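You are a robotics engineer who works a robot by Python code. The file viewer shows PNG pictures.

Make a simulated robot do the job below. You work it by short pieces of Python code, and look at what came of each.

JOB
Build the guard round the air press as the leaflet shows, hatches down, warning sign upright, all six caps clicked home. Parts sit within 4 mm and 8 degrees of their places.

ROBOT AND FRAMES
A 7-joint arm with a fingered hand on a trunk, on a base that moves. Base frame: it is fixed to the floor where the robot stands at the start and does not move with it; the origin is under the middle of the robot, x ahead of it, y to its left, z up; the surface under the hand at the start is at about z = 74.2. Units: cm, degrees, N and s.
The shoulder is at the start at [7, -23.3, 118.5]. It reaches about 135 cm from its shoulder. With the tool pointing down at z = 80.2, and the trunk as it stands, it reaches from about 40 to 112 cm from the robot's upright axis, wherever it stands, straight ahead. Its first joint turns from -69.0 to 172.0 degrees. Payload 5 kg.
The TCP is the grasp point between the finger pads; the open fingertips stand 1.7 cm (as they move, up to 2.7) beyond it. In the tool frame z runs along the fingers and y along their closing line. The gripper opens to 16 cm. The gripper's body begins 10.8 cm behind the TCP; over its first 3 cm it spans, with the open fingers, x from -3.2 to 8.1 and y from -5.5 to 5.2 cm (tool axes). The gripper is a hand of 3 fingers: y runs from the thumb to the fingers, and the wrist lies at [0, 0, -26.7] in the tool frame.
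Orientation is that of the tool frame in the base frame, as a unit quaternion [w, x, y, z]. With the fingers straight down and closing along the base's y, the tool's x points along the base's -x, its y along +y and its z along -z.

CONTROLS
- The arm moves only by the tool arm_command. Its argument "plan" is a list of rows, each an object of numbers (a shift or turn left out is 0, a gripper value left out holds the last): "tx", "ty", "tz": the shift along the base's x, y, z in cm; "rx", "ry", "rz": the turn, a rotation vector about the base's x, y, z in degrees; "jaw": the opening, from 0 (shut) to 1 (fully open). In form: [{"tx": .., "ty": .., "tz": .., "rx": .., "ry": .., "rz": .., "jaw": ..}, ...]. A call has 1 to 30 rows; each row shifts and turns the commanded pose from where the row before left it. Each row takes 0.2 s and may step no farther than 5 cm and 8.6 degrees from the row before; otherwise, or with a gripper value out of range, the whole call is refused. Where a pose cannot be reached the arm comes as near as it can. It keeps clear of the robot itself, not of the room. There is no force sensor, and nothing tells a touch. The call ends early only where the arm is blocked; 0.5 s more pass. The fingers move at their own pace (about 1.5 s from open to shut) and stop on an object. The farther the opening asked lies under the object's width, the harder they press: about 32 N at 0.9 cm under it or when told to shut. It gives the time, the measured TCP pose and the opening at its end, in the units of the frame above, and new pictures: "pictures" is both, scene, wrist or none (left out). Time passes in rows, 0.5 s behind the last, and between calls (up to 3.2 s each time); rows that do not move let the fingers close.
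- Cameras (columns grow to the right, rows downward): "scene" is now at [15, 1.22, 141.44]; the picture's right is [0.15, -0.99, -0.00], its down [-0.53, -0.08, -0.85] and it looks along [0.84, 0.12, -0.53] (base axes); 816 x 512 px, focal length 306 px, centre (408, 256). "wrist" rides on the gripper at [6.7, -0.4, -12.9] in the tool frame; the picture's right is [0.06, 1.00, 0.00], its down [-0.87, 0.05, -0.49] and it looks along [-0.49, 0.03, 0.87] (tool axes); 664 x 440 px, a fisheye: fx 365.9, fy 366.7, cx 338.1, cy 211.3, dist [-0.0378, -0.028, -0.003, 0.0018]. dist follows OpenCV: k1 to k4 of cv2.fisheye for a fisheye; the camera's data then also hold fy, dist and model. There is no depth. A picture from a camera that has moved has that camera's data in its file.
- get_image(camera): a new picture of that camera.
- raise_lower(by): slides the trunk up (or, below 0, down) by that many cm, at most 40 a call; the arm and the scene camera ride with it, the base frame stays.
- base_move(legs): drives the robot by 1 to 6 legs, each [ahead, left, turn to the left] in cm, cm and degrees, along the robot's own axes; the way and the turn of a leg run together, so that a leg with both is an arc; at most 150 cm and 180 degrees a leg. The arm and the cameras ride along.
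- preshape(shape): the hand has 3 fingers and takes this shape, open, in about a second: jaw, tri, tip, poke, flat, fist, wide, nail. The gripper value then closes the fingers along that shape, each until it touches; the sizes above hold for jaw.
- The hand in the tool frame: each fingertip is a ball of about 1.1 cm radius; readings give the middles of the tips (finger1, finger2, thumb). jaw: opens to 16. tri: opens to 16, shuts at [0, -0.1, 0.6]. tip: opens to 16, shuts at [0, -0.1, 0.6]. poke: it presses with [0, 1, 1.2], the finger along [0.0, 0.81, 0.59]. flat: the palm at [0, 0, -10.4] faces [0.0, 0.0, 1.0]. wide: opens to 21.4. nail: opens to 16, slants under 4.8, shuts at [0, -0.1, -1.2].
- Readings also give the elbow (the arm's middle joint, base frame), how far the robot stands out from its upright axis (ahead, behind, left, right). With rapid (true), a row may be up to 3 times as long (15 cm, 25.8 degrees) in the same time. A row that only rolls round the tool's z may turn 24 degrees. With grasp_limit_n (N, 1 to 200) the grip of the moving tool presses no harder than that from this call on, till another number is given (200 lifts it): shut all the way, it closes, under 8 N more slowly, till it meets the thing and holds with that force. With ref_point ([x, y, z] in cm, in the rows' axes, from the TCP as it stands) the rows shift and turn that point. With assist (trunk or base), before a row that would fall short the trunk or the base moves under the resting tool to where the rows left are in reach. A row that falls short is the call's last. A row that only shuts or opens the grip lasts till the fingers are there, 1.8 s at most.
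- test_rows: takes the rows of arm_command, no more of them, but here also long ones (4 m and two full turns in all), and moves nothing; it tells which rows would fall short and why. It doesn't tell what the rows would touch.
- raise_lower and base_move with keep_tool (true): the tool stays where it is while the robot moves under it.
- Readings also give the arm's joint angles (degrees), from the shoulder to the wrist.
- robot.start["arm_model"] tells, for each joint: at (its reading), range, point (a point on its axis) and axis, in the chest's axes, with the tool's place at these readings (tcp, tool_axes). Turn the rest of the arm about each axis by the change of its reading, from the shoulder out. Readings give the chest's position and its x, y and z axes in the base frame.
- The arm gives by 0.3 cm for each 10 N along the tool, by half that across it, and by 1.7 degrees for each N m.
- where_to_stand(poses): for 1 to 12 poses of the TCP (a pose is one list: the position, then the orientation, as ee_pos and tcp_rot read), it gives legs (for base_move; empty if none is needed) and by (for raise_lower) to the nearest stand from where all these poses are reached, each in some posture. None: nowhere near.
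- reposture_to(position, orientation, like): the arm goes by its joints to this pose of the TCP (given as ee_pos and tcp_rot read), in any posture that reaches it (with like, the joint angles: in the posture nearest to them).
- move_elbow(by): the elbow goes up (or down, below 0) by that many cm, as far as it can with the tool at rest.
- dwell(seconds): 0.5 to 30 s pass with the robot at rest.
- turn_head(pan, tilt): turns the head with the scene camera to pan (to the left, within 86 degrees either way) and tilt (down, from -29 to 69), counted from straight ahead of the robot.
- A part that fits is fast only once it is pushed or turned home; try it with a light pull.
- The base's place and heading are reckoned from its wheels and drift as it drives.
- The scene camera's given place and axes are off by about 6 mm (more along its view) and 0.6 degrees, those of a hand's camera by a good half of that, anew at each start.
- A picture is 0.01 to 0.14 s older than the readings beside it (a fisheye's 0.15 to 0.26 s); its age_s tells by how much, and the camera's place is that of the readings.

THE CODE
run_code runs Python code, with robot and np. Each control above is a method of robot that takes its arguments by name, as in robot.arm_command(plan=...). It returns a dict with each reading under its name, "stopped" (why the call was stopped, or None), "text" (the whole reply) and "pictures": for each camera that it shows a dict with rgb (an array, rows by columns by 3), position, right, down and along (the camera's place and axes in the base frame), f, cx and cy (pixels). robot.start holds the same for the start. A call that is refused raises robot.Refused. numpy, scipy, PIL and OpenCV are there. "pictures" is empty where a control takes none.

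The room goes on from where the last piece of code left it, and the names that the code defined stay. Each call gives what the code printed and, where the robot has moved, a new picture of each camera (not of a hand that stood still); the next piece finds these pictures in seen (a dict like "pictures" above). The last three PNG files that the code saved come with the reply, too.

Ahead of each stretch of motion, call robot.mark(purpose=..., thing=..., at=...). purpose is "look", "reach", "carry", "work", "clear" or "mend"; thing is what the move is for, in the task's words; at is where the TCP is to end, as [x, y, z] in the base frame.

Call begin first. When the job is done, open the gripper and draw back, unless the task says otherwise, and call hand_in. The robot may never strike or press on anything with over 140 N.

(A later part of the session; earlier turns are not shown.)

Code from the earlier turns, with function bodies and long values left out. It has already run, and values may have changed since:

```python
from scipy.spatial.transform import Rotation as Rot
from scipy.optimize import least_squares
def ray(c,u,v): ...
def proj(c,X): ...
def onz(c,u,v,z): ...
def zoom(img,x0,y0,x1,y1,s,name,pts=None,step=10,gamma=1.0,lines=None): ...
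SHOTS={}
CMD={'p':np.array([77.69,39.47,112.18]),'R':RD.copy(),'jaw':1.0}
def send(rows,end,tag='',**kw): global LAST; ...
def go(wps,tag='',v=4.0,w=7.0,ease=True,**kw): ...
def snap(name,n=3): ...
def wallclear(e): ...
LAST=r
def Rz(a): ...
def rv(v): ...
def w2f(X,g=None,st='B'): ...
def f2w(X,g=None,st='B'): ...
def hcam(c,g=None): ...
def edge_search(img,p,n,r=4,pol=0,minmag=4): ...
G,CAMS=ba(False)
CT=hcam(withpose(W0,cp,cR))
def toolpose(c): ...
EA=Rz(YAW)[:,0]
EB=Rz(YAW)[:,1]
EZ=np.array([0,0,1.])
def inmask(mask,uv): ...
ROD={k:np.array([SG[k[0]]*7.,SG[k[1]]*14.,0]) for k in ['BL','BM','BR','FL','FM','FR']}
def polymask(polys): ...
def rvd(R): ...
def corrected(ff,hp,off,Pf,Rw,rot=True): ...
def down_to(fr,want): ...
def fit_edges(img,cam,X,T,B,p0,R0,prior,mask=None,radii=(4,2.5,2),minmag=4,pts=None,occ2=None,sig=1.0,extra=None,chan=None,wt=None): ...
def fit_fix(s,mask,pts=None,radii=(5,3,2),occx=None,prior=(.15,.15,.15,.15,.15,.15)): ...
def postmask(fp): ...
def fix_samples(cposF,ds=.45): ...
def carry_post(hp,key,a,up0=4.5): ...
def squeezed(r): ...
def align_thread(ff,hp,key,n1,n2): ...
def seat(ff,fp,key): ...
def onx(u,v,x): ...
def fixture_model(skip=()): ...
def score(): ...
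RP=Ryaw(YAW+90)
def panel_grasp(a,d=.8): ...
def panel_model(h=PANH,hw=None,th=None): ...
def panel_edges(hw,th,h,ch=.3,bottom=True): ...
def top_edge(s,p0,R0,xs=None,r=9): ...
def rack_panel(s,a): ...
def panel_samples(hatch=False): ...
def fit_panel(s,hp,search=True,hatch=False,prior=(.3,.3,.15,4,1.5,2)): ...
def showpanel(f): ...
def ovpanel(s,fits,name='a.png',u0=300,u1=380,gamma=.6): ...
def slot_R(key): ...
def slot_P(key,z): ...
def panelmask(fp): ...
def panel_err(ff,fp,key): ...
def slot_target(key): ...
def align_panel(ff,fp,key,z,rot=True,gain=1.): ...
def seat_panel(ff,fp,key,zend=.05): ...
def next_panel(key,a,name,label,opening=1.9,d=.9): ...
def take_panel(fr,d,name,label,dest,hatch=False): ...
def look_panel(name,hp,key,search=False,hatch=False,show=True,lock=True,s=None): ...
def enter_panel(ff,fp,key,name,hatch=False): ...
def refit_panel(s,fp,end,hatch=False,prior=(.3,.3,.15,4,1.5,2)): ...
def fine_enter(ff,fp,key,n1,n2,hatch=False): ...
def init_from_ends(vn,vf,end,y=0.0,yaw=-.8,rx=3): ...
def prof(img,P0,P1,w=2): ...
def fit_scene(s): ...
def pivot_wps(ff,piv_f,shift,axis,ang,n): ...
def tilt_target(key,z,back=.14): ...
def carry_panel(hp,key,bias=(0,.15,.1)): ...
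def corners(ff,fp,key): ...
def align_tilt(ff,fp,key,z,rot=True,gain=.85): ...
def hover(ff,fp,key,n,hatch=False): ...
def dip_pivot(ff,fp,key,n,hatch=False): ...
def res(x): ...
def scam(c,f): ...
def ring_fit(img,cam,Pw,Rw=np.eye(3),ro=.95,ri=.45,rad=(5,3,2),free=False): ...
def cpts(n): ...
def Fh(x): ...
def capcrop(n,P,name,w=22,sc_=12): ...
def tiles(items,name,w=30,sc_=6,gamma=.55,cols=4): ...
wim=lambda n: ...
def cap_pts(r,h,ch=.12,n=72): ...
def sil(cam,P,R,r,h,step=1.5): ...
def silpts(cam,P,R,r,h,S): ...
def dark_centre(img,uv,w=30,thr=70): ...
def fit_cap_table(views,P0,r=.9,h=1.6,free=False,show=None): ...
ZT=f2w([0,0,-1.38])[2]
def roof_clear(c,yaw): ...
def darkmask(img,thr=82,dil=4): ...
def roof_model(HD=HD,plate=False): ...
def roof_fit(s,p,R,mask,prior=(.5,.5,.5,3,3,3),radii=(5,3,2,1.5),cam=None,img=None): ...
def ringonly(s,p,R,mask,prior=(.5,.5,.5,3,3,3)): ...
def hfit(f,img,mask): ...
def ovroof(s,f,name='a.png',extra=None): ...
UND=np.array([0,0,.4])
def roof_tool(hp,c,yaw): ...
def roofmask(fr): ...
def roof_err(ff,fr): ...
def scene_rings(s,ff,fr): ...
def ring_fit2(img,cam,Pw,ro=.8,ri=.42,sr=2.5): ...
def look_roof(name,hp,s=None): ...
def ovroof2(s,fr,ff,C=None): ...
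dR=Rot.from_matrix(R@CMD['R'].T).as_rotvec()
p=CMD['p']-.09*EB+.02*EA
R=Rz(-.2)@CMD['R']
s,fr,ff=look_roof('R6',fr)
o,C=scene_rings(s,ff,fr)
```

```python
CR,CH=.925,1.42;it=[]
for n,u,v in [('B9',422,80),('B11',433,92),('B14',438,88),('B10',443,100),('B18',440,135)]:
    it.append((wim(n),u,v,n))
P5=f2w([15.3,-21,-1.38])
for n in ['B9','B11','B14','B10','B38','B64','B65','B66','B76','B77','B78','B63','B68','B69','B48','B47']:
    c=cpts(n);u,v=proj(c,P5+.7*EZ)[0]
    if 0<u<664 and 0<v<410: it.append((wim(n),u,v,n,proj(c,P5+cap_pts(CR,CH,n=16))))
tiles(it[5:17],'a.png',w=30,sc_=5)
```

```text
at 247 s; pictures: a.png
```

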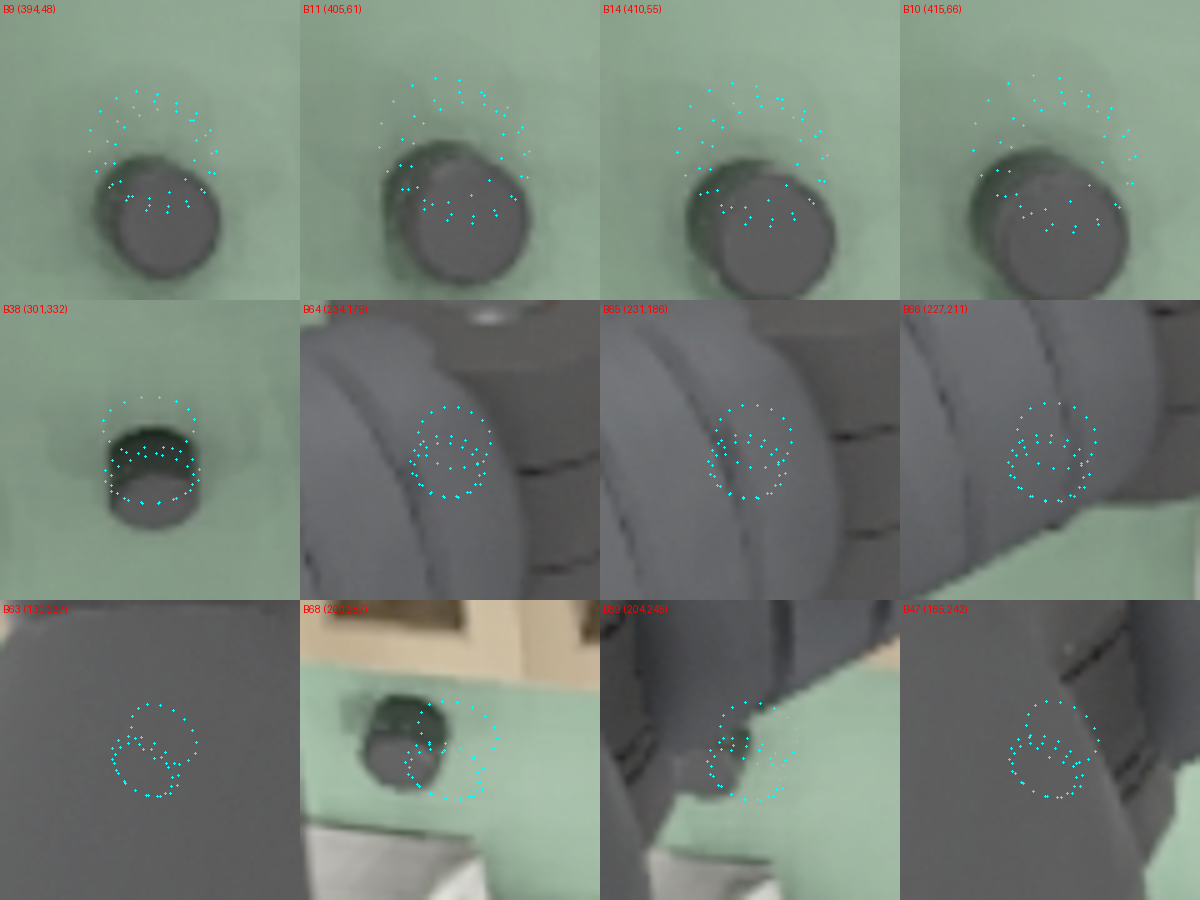

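```python
def capfit_world(n,uv,cam=None,img=None):
    c=cam or cpts(n);img=wim(n) if img is None else img;P0=onz(c,*dark_centre(img,np.array(uv,float),w=26),ZT+.7);P0[2]=ZT
    return fit_cap_table([(c,img,None)],P0,r=CR,h=CH)
for n,uv in [('B9',(425,92)),('B14',(440,100)),('B38',(331,367)),('B68',(221,295))]:
    f=capfit_world(n,uv);print(n,w2f(f['P']),round(f['med'],2))
for n,uv in [('R0',(300,369)),('R0',(112,40)),('R1',(75,48)),('R2',(259,322)),('B74',(207,311))]:
    try:
        f=capfit_world(n,uv);print(n,w2f(f['P']),round(f['med'],2))
    except Exception as e: print(n,e)
zoom(wim('B68'),120,230,330,400,5,'a.png',gamma=.8)
zoom(wim('R0'),200,330,440,410,5,'b.png',gamma=.9)
c=cpts('R0')
for v in (376,378,382,388,392): print(v,w2f(onz(c,330,v,ZT)))
```

```text
B9 [ 16.39 -21.19  -1.38] 0.24
B14 [ 16.43 -21.14  -1.38] 0.33
B38 [ 16.23 -21.22  -1.38] 0.11
B68 [ 15.57 -26.25  -1.38] 0.89
R0 [33.83 35.26 -1.38] 0.1
R0 [ 6.32 23.08 -1.38] 0.26
R1 [ 6.21 23.19 -1.38] 0.18
R2 [33.56 35.39 -1.38] 0.14
B74 [  3.96 -21.88  -1.38] 0.27
376 [35.81 38.08 -1.38]
378 [36.17 38.1  -1.38]
382 [36.91 38.14 -1.38]
388 [38.07 38.2  -1.38]
392 [38.88 38.24 -1.38]
at 247 s; pictures: a.png, b.png
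```

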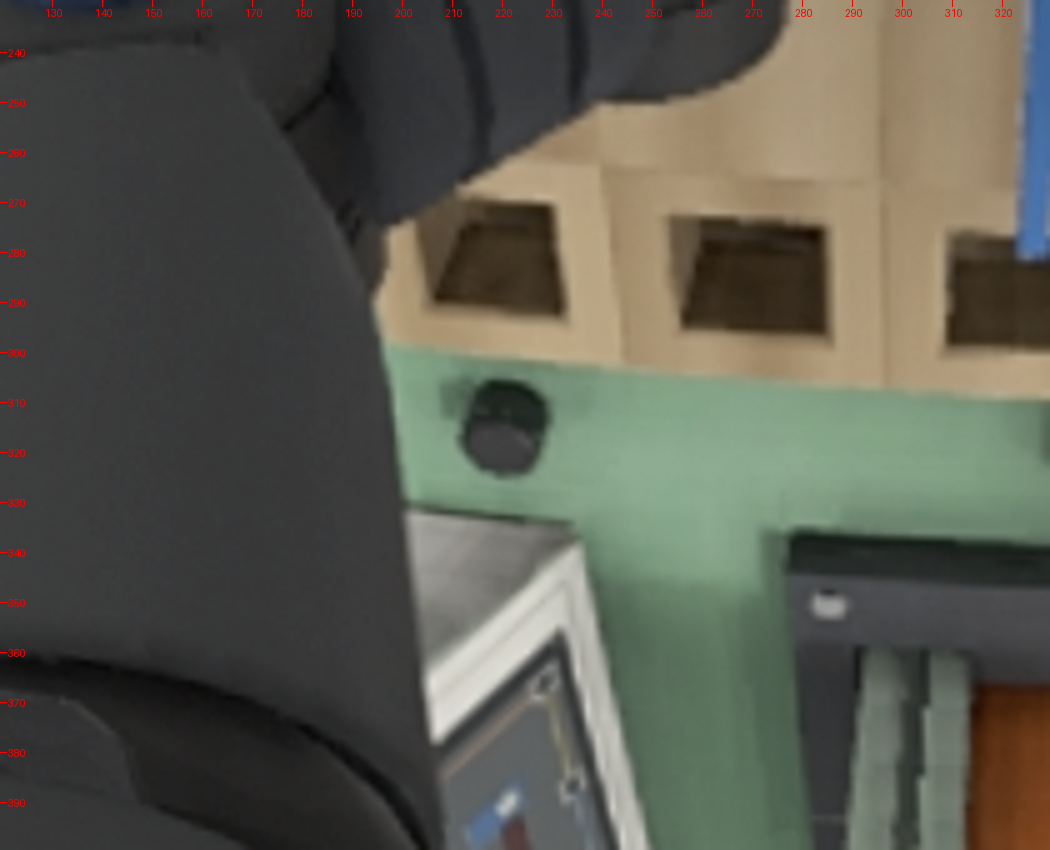

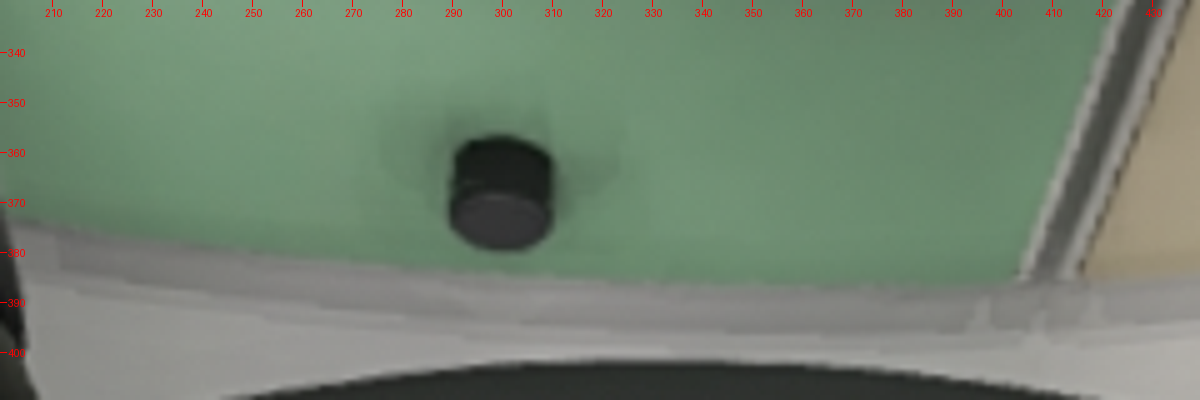

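```python
c=cpts('B68')
print('leaflet foot',w2f(onz(c,234,334,ZT)),w2f(onz(c,202,331,ZT)),'plate corner',w2f(onz(c,277,336,ZT)))
f=capfit_world('B68',(220,315));print(w2f(f['P']))
for z in (1,2,3): print('rack edge',z,w2f(onz(c,243,302,f2w([0,0,z])[2])))
print({k:v for k,v in G.items() if k in('RK','RB','rack')} , [k for k in G])
P4=f2w([2.68,-21.5,-1.38]);it=[]
for n in ['B21','B28','B38','B64','B65','B67','B68','B69','B74','B75','B78','B79','B63','B62']:
    c=cpts(n);u,v=proj(c,P4+.7*EZ)[0]
    if 0<u<664 and -10<v<410: it.append((wim(n),u,v,n,proj(c,P4+cap_pts(CR,CH,n=16))))
tiles(it[:12],'a.png',w=30,sc_=5)
```

```text
leaflet foot [ 15.44 -17.27  -1.38] [ 19.59 -17.07  -1.38] plate corner [ 10.19 -17.67  -1.38]
[ 16.38 -21.07  -1.38]
rack edge 1 [ 12.98 -25.21   1.  ]
rack edge 2 [ 12.68 -26.2    2.  ]
rack edge 3 [ 12.39 -27.18   3.  ]
{} ['bh', 'rh', 'sw', 'z', 'he', 'FA', 'F0', 'FB', 'nA1', 'nA2', 'nB0', 'nA0', 'nW0', 'nB1', 'Xp0', 'Xq0FR', 'Xq0FL', 'Xq0BL', 'Xq0BR', 'Xp1', 'Xq1FR', 'Xq1FL', 'Xq1BL', 'Xq1BR', 'Xp2', 'Xp3', 'Xn0R', 'Xn1R', 'Xn2R', 'Xn3R', 'Xn4R', 'Xn5R', 'Xn1L', 'Xn2L', 'Xn3L', 'Xn4L', 'XkT', 'XkB', 'XkR', 'Xp4', 'Xp5', 'Xn0L']
at 247 s; pictures: a.png
```

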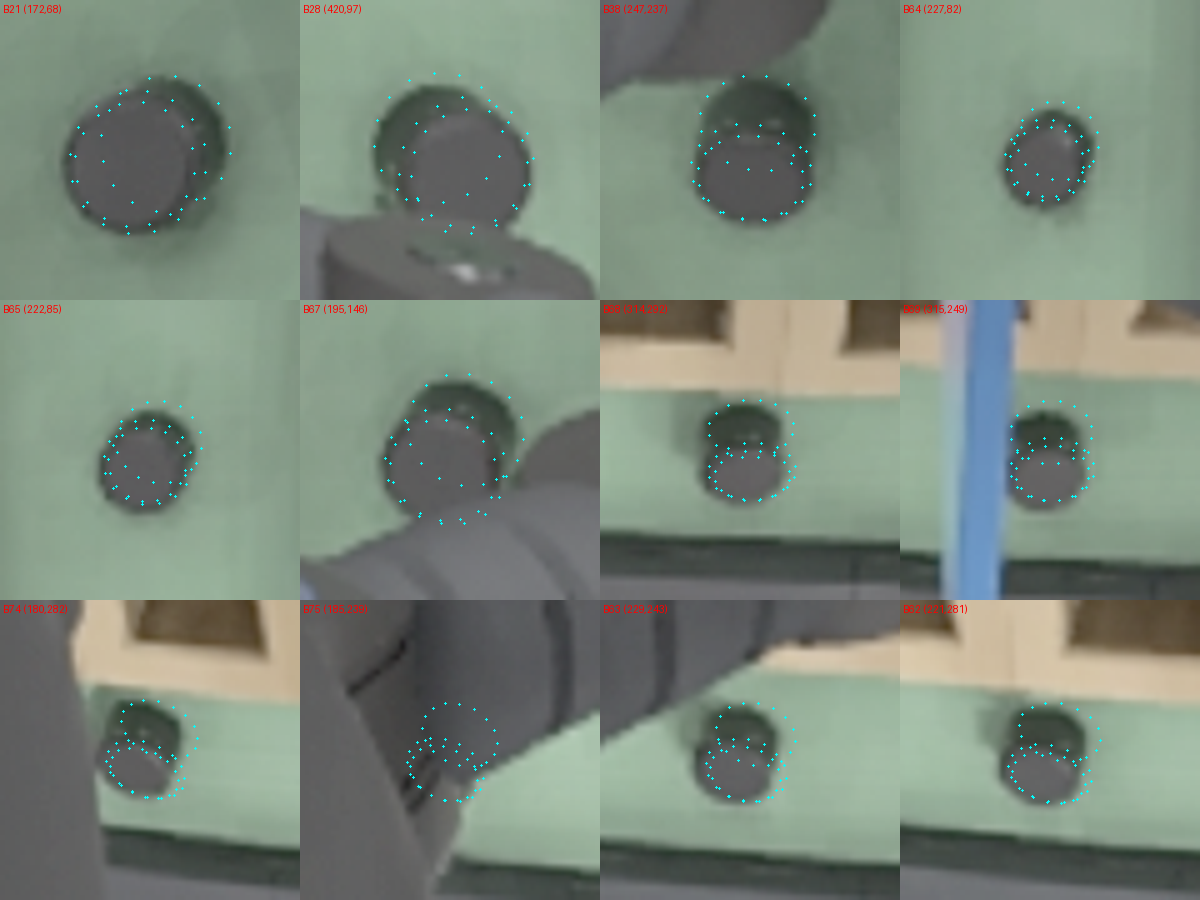

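```python
CAPS={0:np.array([-7.25,38.3]),1:np.array([-8.85,29.77]),2:np.array([6.25,23.22]),3:np.array([33.65,35.35]),4:np.array([2.8,-21.45]),5:np.array([16.35,-21.15])}
CAPT=np.array([0,.3,1.68])   # cap's foot centre in the tool frame at the grasp
def cap_grasp(i,R): return f2w(np.r_[CAPS[i],-1.38])-R@CAPT
robot.mark(purpose='clear',thing='roof',at=list(CMD['p']+3.5*EZ))
p0=CMD['p'].copy()
send([dict(jaw=3.3/16),dict(tz=.3)],dict(jaw=3.3/16,p=p0+.3*EZ),'rel',grasp_limit_n=20)
pg=cap_grasp(5,RP)-[-.1,0,.15]
robot.mark(purpose='reach',thing='cap',at=list(pg))
top=p0[2]+4.3
W=[(np.r_[p0[:2],top-.6],None,None),(np.r_[p0[:2]+.15*(pg-p0)[:2],top+.4],None,None),(np.r_[pg[:2]-.1*(pg-p0)[:2],top-.3],RP,2.8/16),(np.r_[pg[:2],top-4],RP,None),(pg+4*EZ,RP,None)]
r=go(W,'precap',v=3.8,w=8);print(r['joint angles'],r['fingertips'],wallclear(np.array(r['elbow'])))
s=snap('C0',5)
```

```text
rel t 248.5 cmd [76.35 30.13 88.56] meas-cmd [-0.12 -0.04  0.19] rot [ 0.35  0.09 -0.1 ] open 2.98 stopped None trunk 28.5
precap t 251.6 cmd [95.57 10.82 79.3 ] meas-cmd [-0.27  0.16  0.14] rot [0.48 0.03 0.27] open 2.84 stopped None trunk 28.5
[100.5, 25.8, -125.9, 74.5, -61.7, 17.2, -66.1] [[1.49, 2.52, 0.57], [-1.43, 2.38, 0.72], [-0.02, -2.52, 0.5]] 37.15851581644866
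at 252 s; pictures: scene, wrist
```

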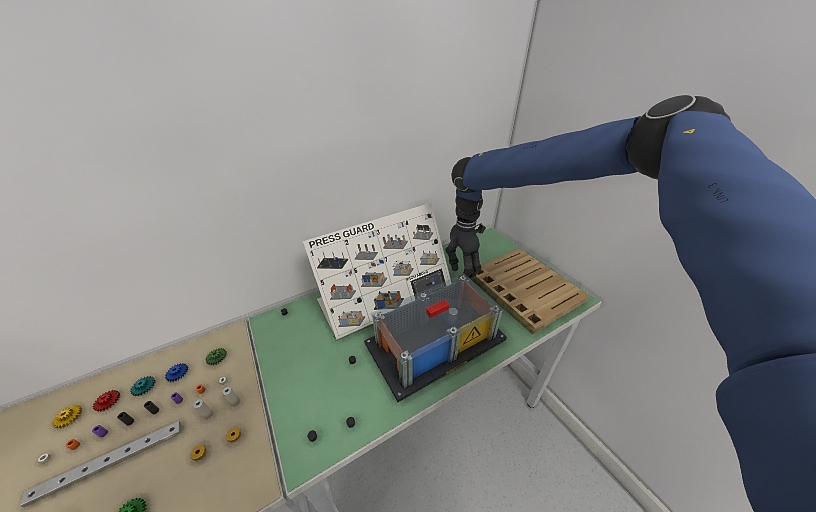

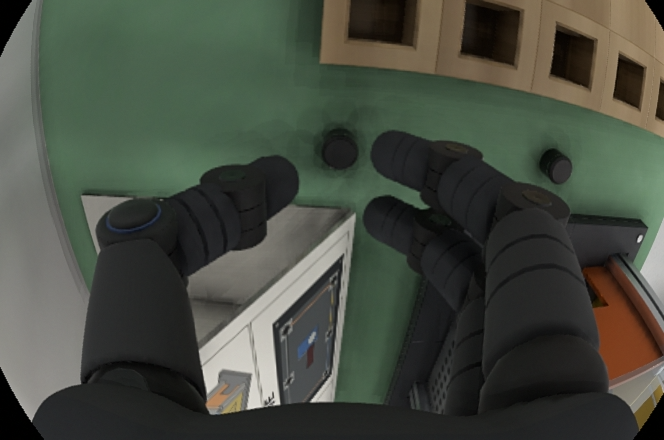

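```python
FLIP=np.diag([1.,-1,-1])
def capfit_tool(s,p0,R0=FLIP,prior=(1,1,.15,.01,.01),mask=None,radii=(8,5,2.5,2),r=None,h=None,freer=False):
    """cap's foot centre in the tool frame from its outline; R0 turns the cap's axes into the tool's"""
    img=s['wrist']['rgb'];x=np.zeros(7);r=r or CR;h=h or CH;pr=np.r_[prior,(1,1) if freer else (1e-4,1e-4)]
    pose=lambda x:(p0+x[:3],rv([x[3],x[4],0])@R0,r+x[5],h+x[6])
    for rad in radii:
        S=sil(CT,*pose(x));uv=silpts(CT,*pose(x),S);q,ok,_=edge_search(img,uv,S[3],rad,np.ones(len(uv)),3)
        if mask is not None: ok&=~inmask(mask,uv)
        s_=least_squares(lambda x:np.r_[((silpts(CT,*pose(x),S)-q)*S[3]).sum(1)[ok]*.5,x/pr],x,loss='soft_l1',f_scale=.5);x=s_.x
    p,R,r_,h_=pose(x);return dict(p=p,R=R,r=r_,h=h_,med=np.median(np.abs(s_.fun[:-7]))*2,n=ok.sum(),uv=silpts(CT,p,R,r_,h_,S),q=q[ok])
def cap_on_table(s,i,freer=False):
    tp,tR=toolpose(hcam(s['wrist']));p=(f2w(np.r_[CAPS[i],-1.38])-tp)@tR;R=tR.T
    f=capfit_tool(s,p,R,prior=(1,1,.02 if freer else .15,.01,.01),freer=freer);print('cap pred',p,'found',f['p'],round(f['r'],3),round(f['h'],2),f['n'],round(f['med'],2));return f
fc=cap_on_table(s,5);f2=cap_on_table(s,5,True)
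u,v=fc['uv'].mean(0);tiles([(s['wrist']['rgb'],u,v,'',fc['uv']),(s['wrist']['rgb'],u,v,'')],'a.png',w=36,sc_=9,cols=2)
ff=fit_fix(s,darkmask(s['wrist']['rgb'],thr=0)|polymask([[(0,0),(500,0),(560,200),(610,380),(664,440),(0,440)]])) if 0 else None
c=hcam(s['wrist'])
print('mat edge',w2f(onz(c,41,60,ZT)),w2f(onz(c,36,60,ZT)),w2f(onz(c,32,60,ZT)),'leaflet',w2f(onz(c,355,210,ZT)),w2f(onz(c,82,195,ZT)))
zoom(s['wrist']['rgb'],0,20,120,300,4,'b.png')
```

```text
cap pred [0.32 0.02 5.74] found [0.18 0.17 5.59] 0.925 1.42 82 0.26
cap pred [0.32 0.02 5.74] found [0.13 0.18 5.74] 0.943 1.42 82 0.21
mat edge [ 37.34 -27.37  -1.38] [ 38.02 -27.51  -1.38] [ 38.59 -27.63  -1.38] leaflet [ 14.97 -16.9   -1.38] [ 34.53 -16.85  -1.38]
at 252 s; pictures: a.png, b.png
```

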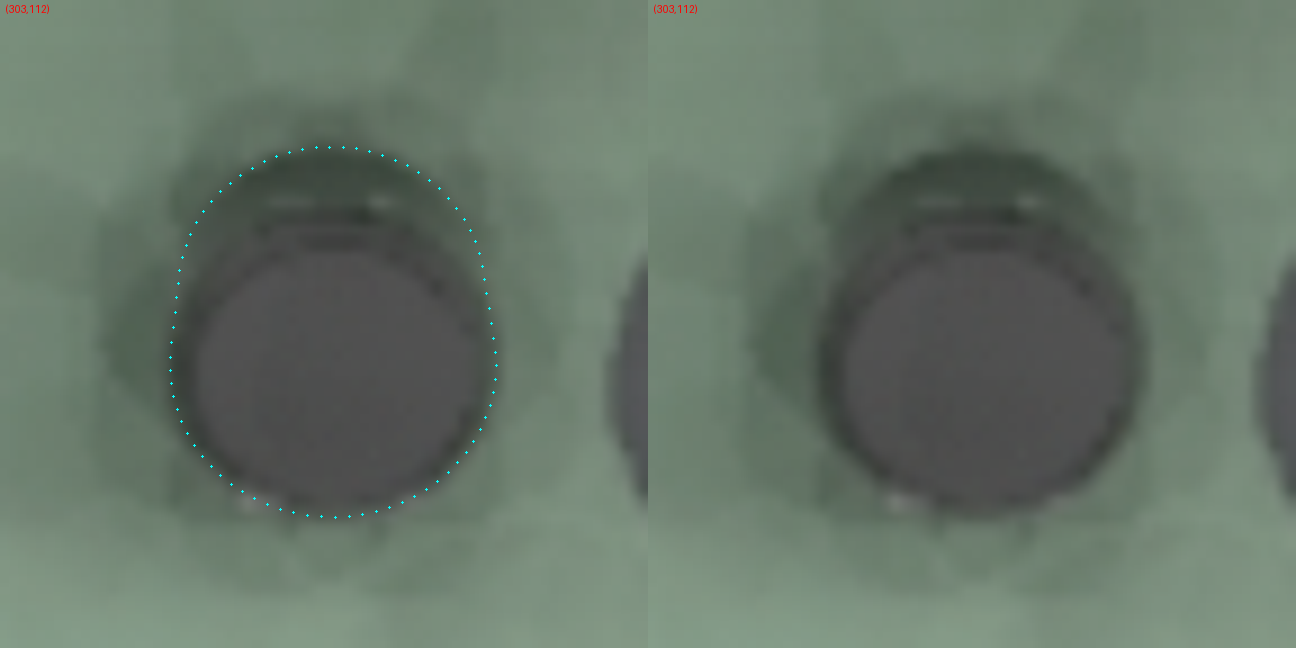

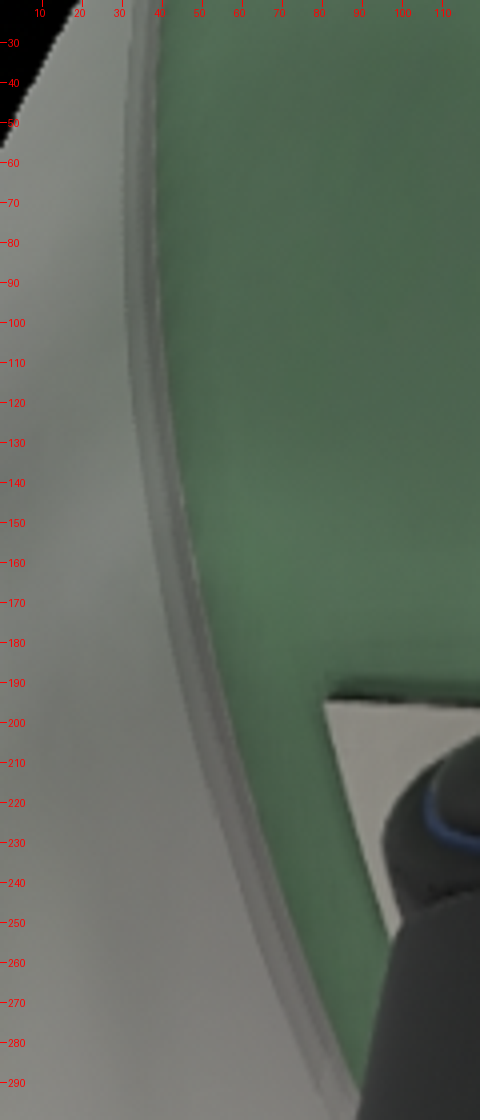

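```python
CR=.94
fc=dict(p=np.array([.15,.18,5.69]))
r=go(down_to(fc,CAPT),'down',v=1.6);print(r['fingertips'])
s=snap('C1',5)
tp,tR=toolpose(hcam(s['wrist']));print('table in tool z',((f2w(np.r_[CAPS[5],-1.38])-tp)@tR))
FOPEN=darkmask(SHOTS['C0']['wrist']['rgb'],thr=0) if 0 else None
fc=capfit_tool(s,CAPT,tR.T,prior=(1,1,.15,.01,.01),radii=(5,3,2));print(fc['p'],fc['n'],fc['med'])
u,v=fc['uv'].mean(0);tiles([(s['wrist']['rgb'],u,v,'',fc['uv']),(s['wrist']['rgb'],u,v,'')],'a.png',w=50,sc_=7,cols=2)
```

```text
down t 252.7 cmd [95.71 10.69 75.29] meas-cmd [-0.17  0.08  0.59] rot [0.4  0.11 0.1 ] open 2.89 stopped None trunk 28.5
[[1.49, 2.52, 0.57], [-1.55, 2.5, 0.55], [-0.02, -2.52, 0.5]]
table in tool z [-0.09  0.37  2.03]
[-0.12  0.29  2.17] 58 0.2982355955815841
at 253 s; pictures: scene, wrist, a.png
```

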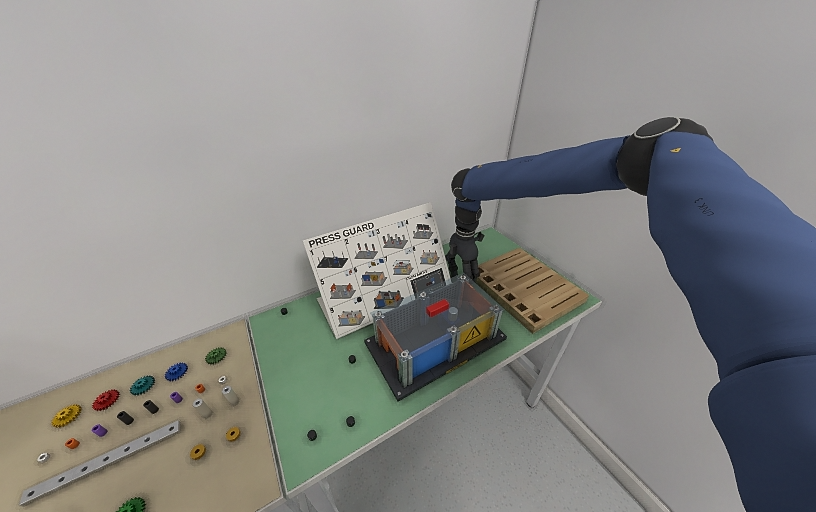

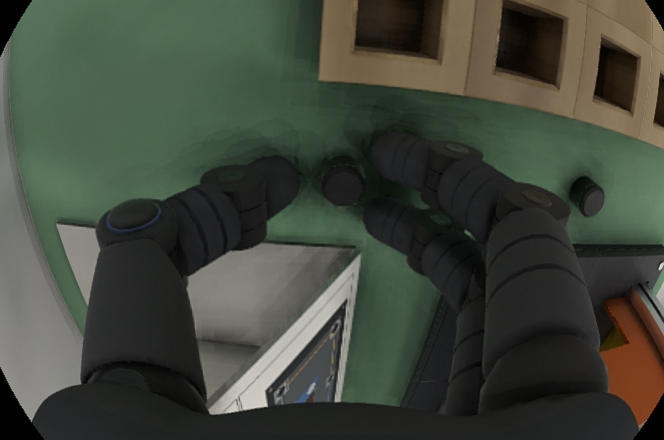

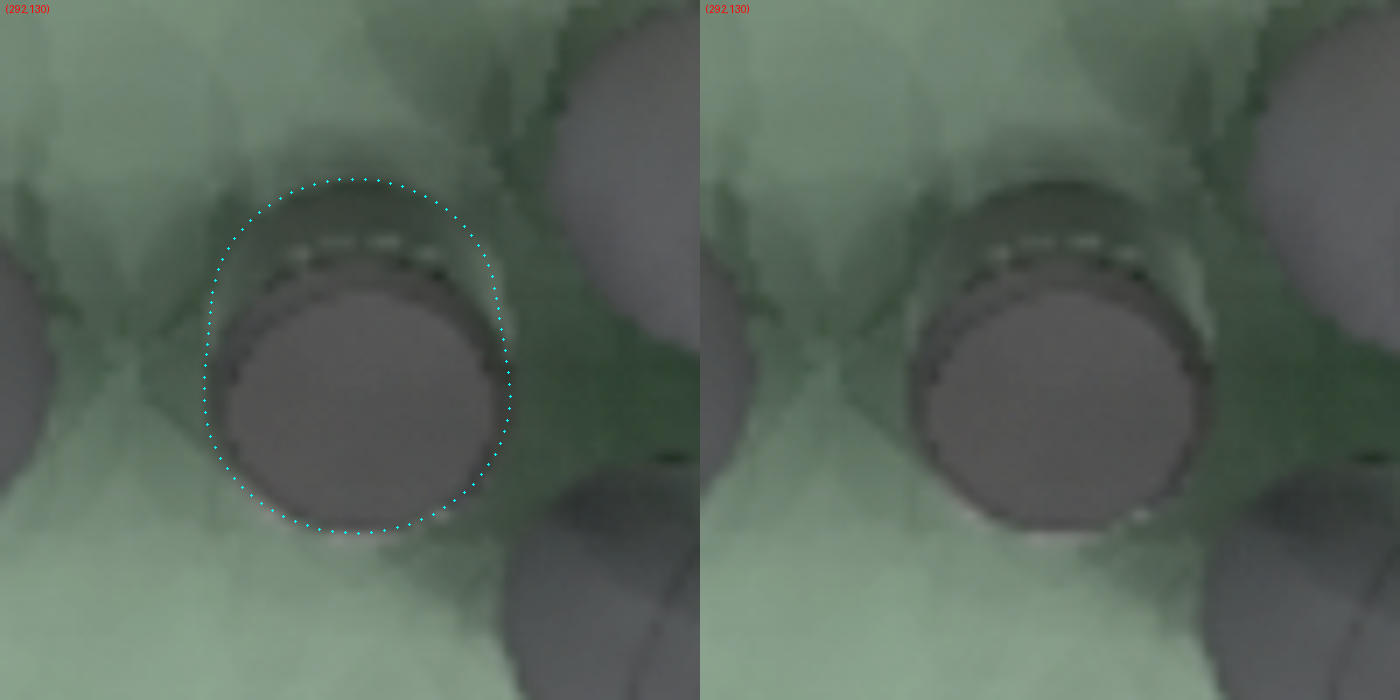

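```python
z0=LAST['ee_pos'][2]
r=go([(CMD['p']-.42*EZ+CMD['R']@np.array([-.08,0,0]),None,None)],'down',v=.5,ease=False);print(r['ee_pos'][2]-z0,r['fingertips'])
s=snap('C2',5)
tp,tR=toolpose(hcam(s['wrist']));print('table in tool z',((f2w(np.r_[CAPS[5],-1.38])-tp)@tR))
def topfit(s,p0,R0=FLIP,rt=.8,free=True,cam=None,pol=-1):
    """centre of the flat top (tool frame), from the edge between the flat and the chamfer"""
    img=s['wrist']['rgb'];th=np.linspace(0,2*np.pi,48,endpoint=False);U=np.c_[np.cos(th),np.sin(th),0*th]@R0.T;x=np.zeros(4)
    for rad in (4,2.5,1.5):
        uv=proj(CT,p0+x[:3]+(rt+x[3])*U);t=np.roll(uv,-1,0)-np.roll(uv,1,0);t/=np.linalg.norm(t,axis=1)[:,None];n=np.c_[-t[:,1],t[:,0]];n*=np.sign(((uv-uv.mean(0))*n).sum(1))[:,None]
        q,ok,_=edge_search(img,uv,n,rad,pol*np.ones(len(uv)),.8)
        pr=np.array([1,1,1e-4,1]) if free else np.array([1,1,.3,1e-4])
        s_=least_squares(lambda x:np.r_[((proj(CT,p0+x[:3]+(rt+x[3])*U)-q)*n).sum(1)[ok],x/pr],x,loss='soft_l1',f_scale=.3);x=s_.x
    uv=proj(CT,p0+x[:3]+(rt+x[3])*U)
    return dict(p=p0+x[:3],rt=rt+x[3],uv=uv,c=proj(CT,p0+x[:3])[0],n=ok.sum(),med=np.median(np.abs(s_.fun[:-4])),d=np.linalg.norm(p0+x[:3]-CT['position']))
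for n,z in (('C0',5.7),('C1',2.1),('C2',1.7)):
    f=topfit(SHOTS[n],np.array([.15 if n=='C0' else -.1,.18 if n=='C0' else .3,z-CH]));print(n,f['p'],round(f['rt'],3),f['c'],f['n'],round(f['med'],2),SHOTS[n]['read']['ee_pos'])
u,v=f['c'];tiles([(s['wrist']['rgb'],u,v,'',f['uv']),(SHOTS['C1']['wrist']['rgb'],u,v,'')],'a.png',w=70,sc_=5,cols=2)
```

```text
down t 253.3 cmd [95.7  10.77 74.87] meas-cmd [-0.15  0.01  0.98] rot [ 0.25 -0.06  0.27] open 3.0 stopped None trunk 28.5
-0.030000000000001137 [[1.49, 2.52, 0.57], [-1.55, 2.5, 0.55], [-0.04, -2.65, 0.35]]
table in tool z [-0.1   0.39  2.01]
C0 [0.12 0.17 4.28] 0.747 [339.49 153.32] 45 0.32 [95.3, 10.98, 79.44]
C1 [-0.11  0.33  0.68] 0.763 [343.56 188.02] 46 0.3 [95.54, 10.77, 75.88]
C2 [-0.04  0.32  0.28] 0.816 [343.63 190.64] 38 0.35 [95.55, 10.78, 75.85]
at 253 s; pictures: scene, wrist, a.png
```

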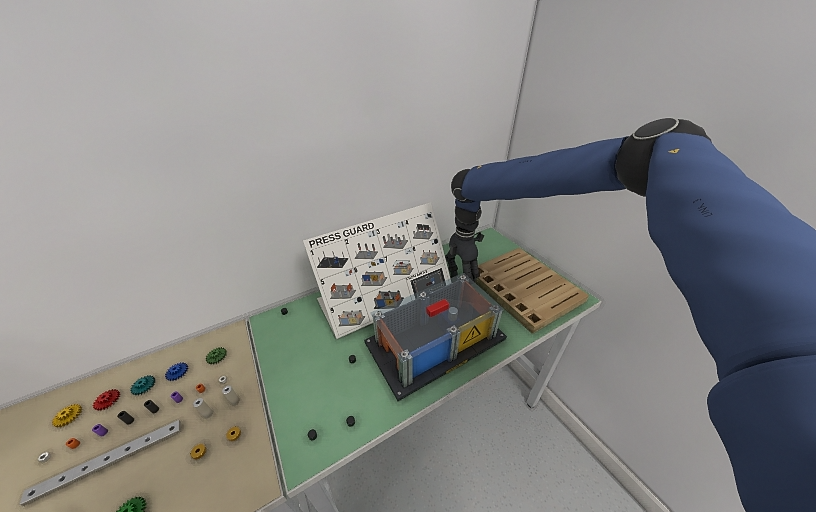

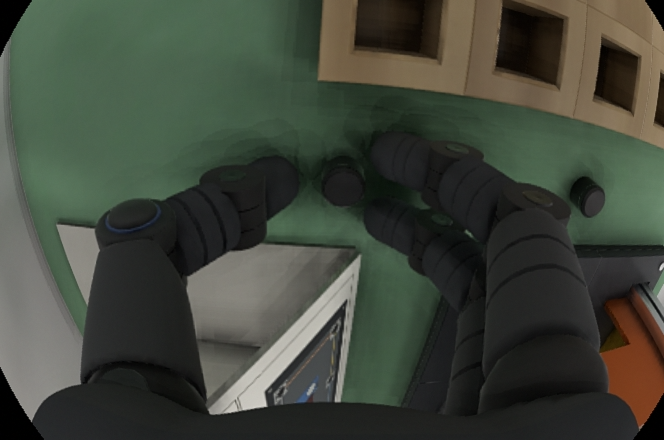

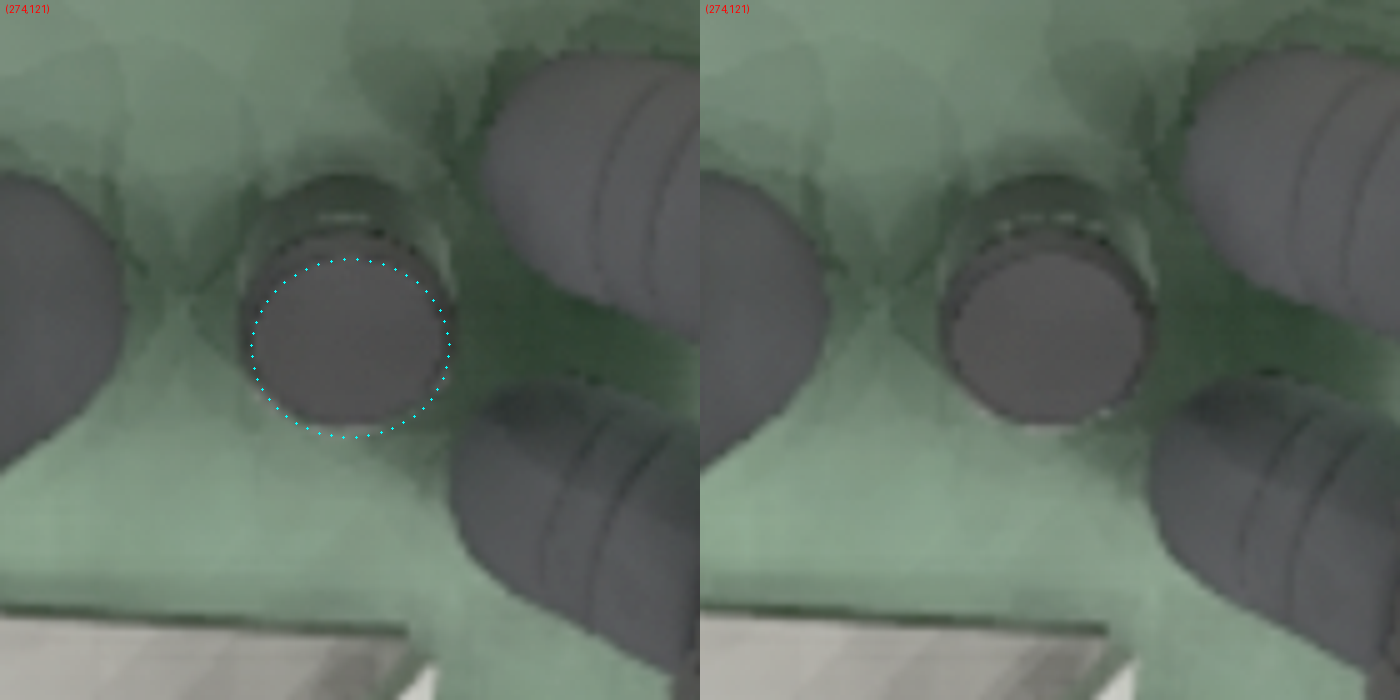

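```python
CAPT=np.array([0,.3,2.0])
p1=CMD['p']+.72*EZ
r=send([dict(tz=.72),dict(jaw=0),dict(jaw=0),dict(jaw=0),dict(jaw=0)],dict(p=p1,jaw=0),'grip',grasp_limit_n=18);print(r['fingertips'],r['ee_pos'])
s=snap('C3',5)
tiles([(s['wrist']['rgb'],343,185,''),(SHOTS['C1']['wrist']['rgb'],343,185,'')],'a.png',w=60,sc_=6,cols=2)
```

```text
grip t 254.8 cmd [95.7  10.77 75.59] meas-cmd [-0.15  0.08  0.26] rot [ 0.41 -0.05  0.1 ] open 0.47 stopped None trunk 28.5
[[1.52, 1.52, 0.71], [-1.46, 1.18, 0.54], [-0.03, -1.59, 0.46]] [95.55, 10.85, 75.85]
at 255 s; pictures: scene, wrist, a.png
```

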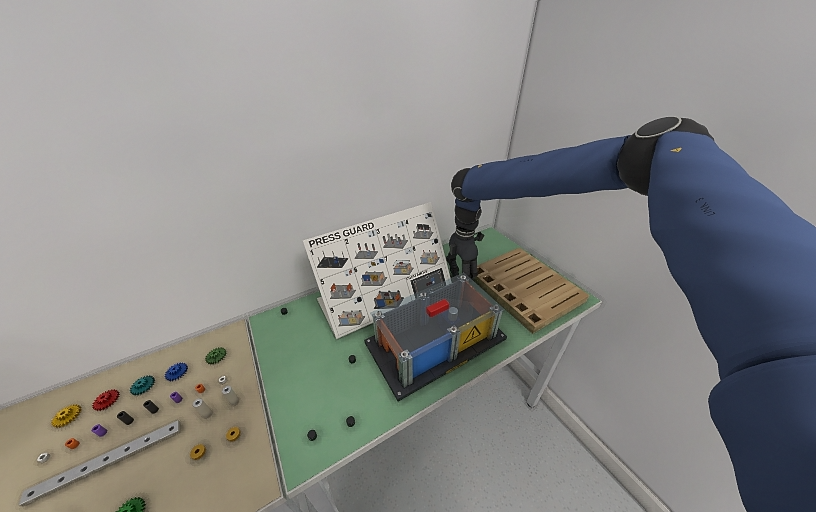

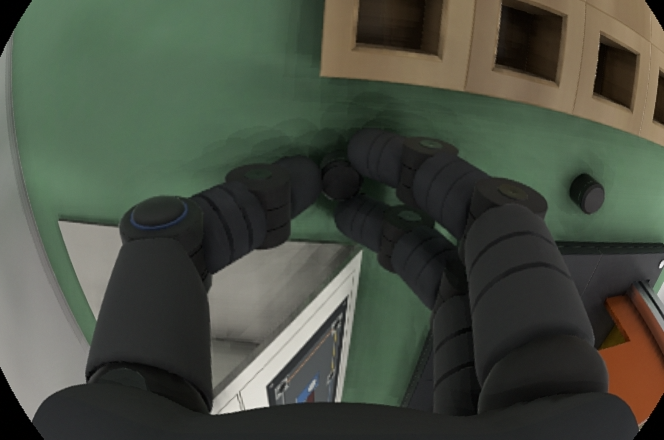

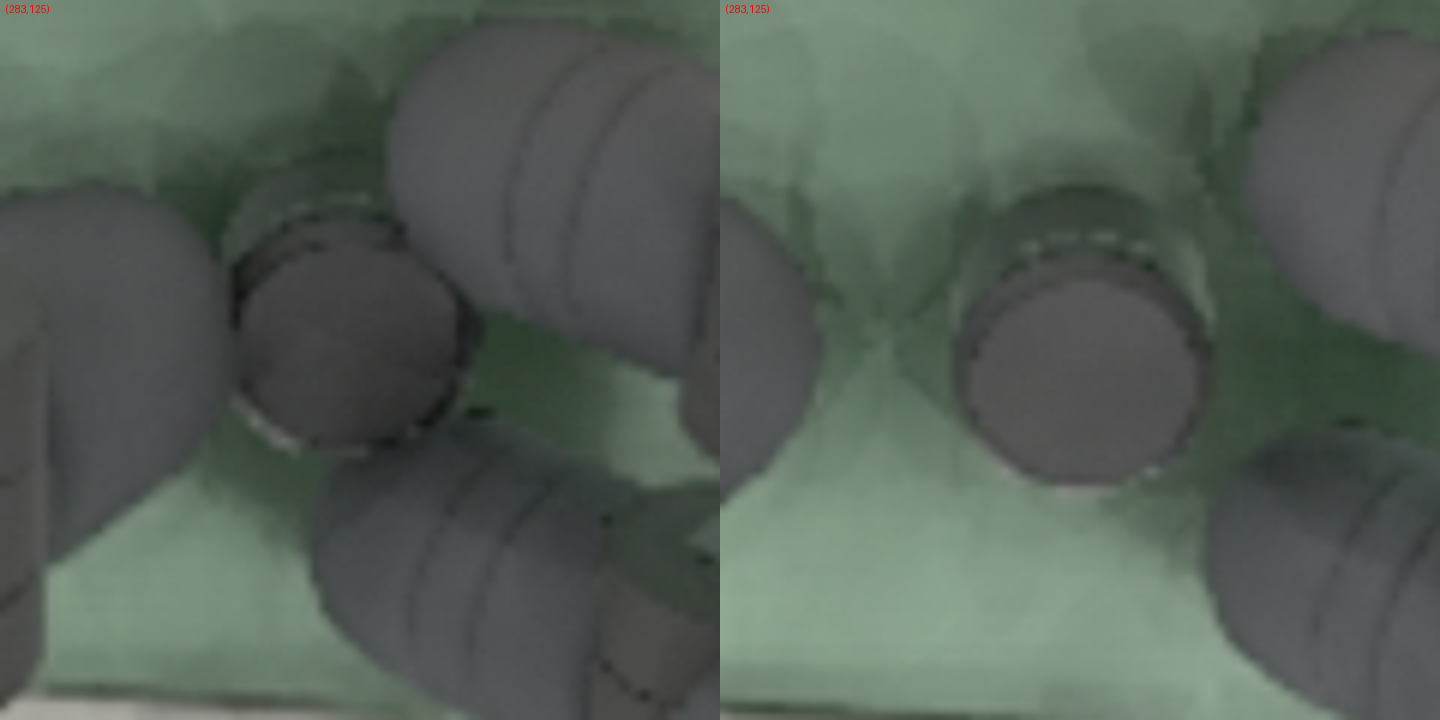

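```python
ZR=11.7   # roof top
robot.mark(purpose='carry',thing='cap',at=list(f2w(ROD['BR']+[0,0,ZR])-RP@CAPT))
p0=CMD['p'].copy()
r=send([dict(tz=.5),dict(tz=.8),dict(tz=1.2),dict(tz=1.5)],dict(p=p0+4*EZ),'lift');print(r['fingertips'])
s=snap('C4',6)
tiles([(s['wrist']['rgb'],343,180,''),(SHOTS['C3']['wrist']['rgb'],343,180,'')],'a.png',w=45,sc_=8,cols=2)
```

```text
lift t 256.0 cmd [95.7  10.77 79.59] meas-cmd [-0.19  0.    0.2 ] rot [ 0.41 -0.05  0.1 ] open 0.46 stopped None trunk 28.5
[[1.51, 1.56, 0.63], [-1.48, 0.29, 0.33], [0.0, -1.19, 0.25]]
at 256 s; pictures: scene, wrist, a.png
```

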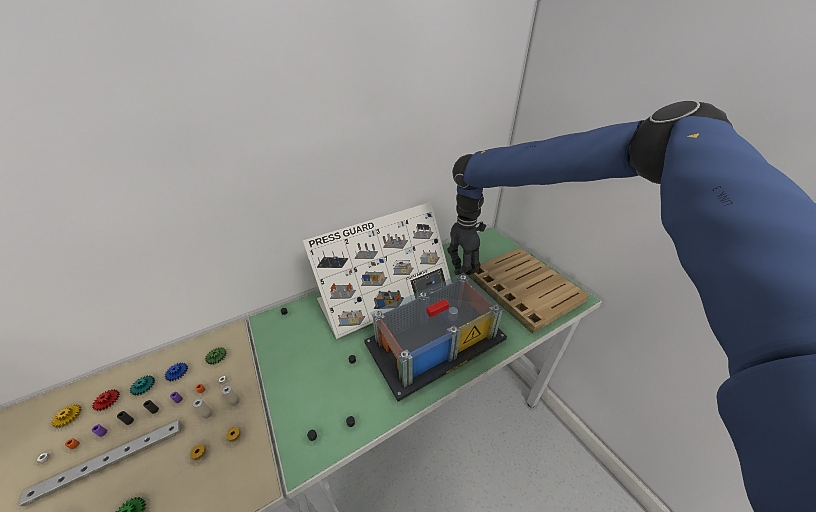

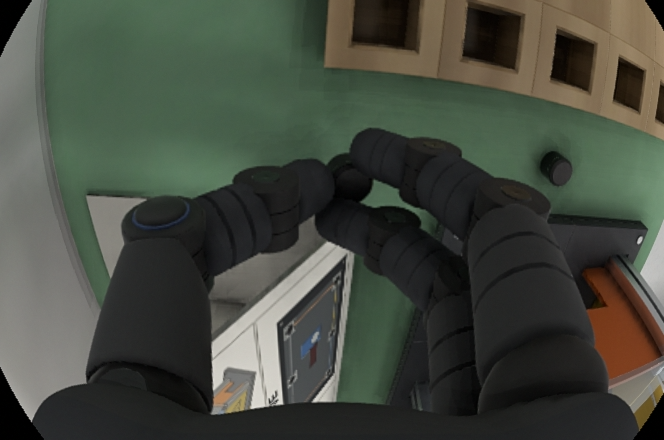

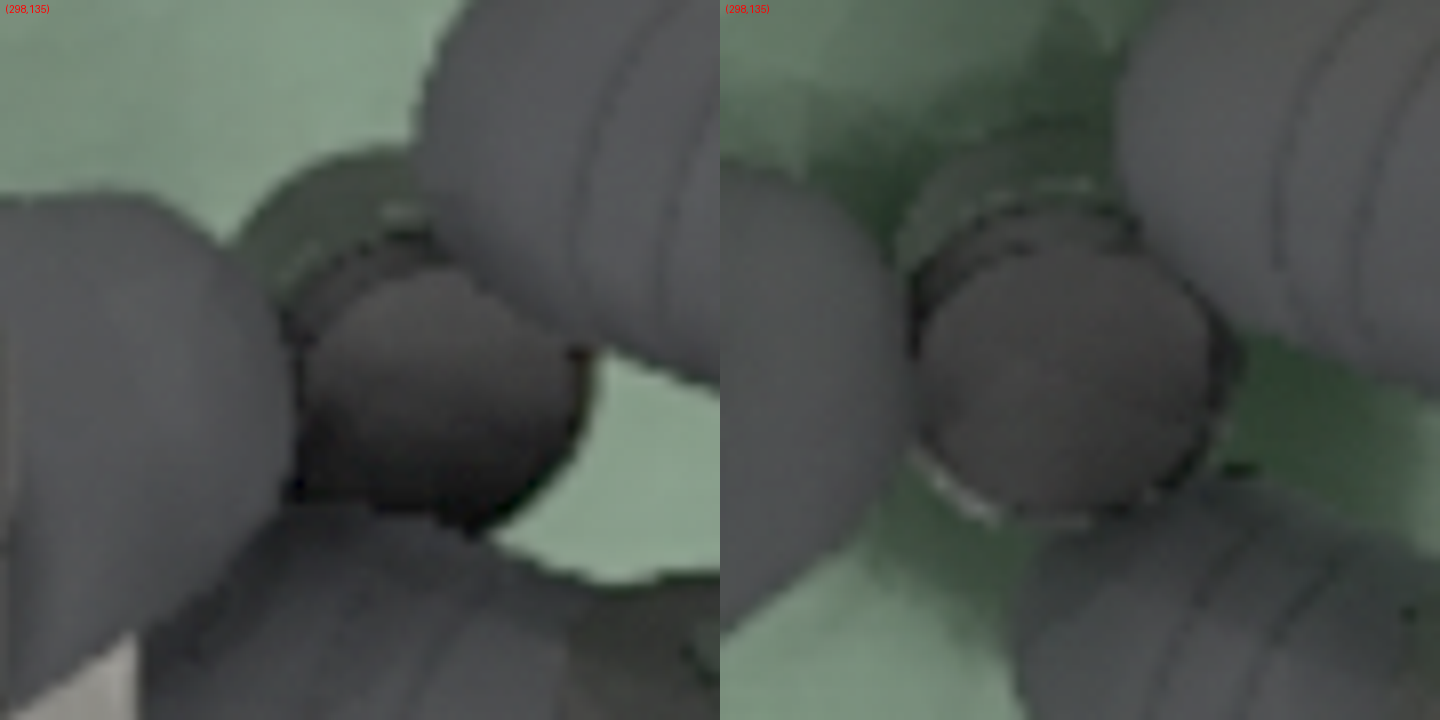

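```python
def ballfit(img,P0,arc,r=1.1):
    x=np.r_[proj(CT,P0)[0],r/np.linalg.norm(P0-CT['position'])*366];th=np.radians(np.linspace(*arc,30));U=np.c_[np.cos(th),np.sin(th)]
    for rad in (5,3,2):
        q,ok,_=edge_search(img,x[:2]+x[2]*U,U,rad,np.ones(30),3)
        s_=least_squares(lambda x:(np.linalg.norm(q-x[:2],axis=1)-x[2])[ok],x,loss='soft_l1',f_scale=.3);x=s_.x
    d=ray(CT,*x[:2]);P=CT['position']+d*(P0[0]-CT['position'][0])/d[0]
    return x,P,x[2]/366*np.linalg.norm(P-CT['position']),x[:2]+x[2]*U
pts=[]
for n in ('C0','R0'):
    im=wim(n);t=np.array(SHOTS[n]['read']['fingertips'])
    for P0,arc in zip(t,[(120,290),(120,290),(-100,45)]):
        P0=P0.copy();P0[0]=np.round(P0[0]/1.5)*1.5
        x,P,r_,uv=ballfit(im,P0,arc);print(n,P0,'pred',proj(CT,P0)[0],'fit',x,'->',P,round(r_,2))
        if n=='C0':pts.append(uv)
tiles([(wim('C0'),340,185,'',np.vstack(pts))],'a.png',w=100,sc_=5,cols=1)
for n in ('R0','B74','R1'):
    sh=SHOTS[n];u,v=proj(sh['scene'],np.array(sh['read']['ee_pos']))[0];print(n,u,v)
tiles([(SHOTS[n]['scene']['rgb'],*proj(SHOTS[n]['scene'],np.array(SHOTS[n]['read']['ee_pos'])+2*EZ)[0],n) for n in ('R0','B74')],'b.png',w=32,sc_=10,cols=2,gamma=.6)
```

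```text
C0 [1.5  2.52 0.57] pred [399.84 156.95] fit [394.26 154.02  24.33] -> [1.5  2.33 0.88] 1.02
C0 [-1.5   2.38  0.72] pred [387.09 218.36] fit [385.49 217.8   22.98] -> [-1.5   2.31  0.76] 1.03
C0 [-0.   -2.52  0.5 ] pred [276.19 184.02] fit [271.79 181.75  27.15] -> [ 0.   -2.74  0.7 ] 1.16
R0 [1.5  2.92 0.74] pred [408.54 156.25] fit [403.31 154.51  24.15] -> [1.5  2.72 0.9 ] 1.02
R0 [-1.5   2.85  0.54] pred [397.9  220.93] fit [394.54 218.37  22.73] -> [-1.5   2.73  0.75] 1.03
R0 [ 0.   -3.05  0.43] pred [263.57 184.15] fit [263.32 181.15  26.82] -> [-0.   -3.11  0.73] 1.15
R0 290.75304853477564 349.0921785228573
B74 581.9044827047812 272.12199657588343
R1 295.82814709511143 358.20823129576337
at 256 s; pictures: a.png, b.png
```

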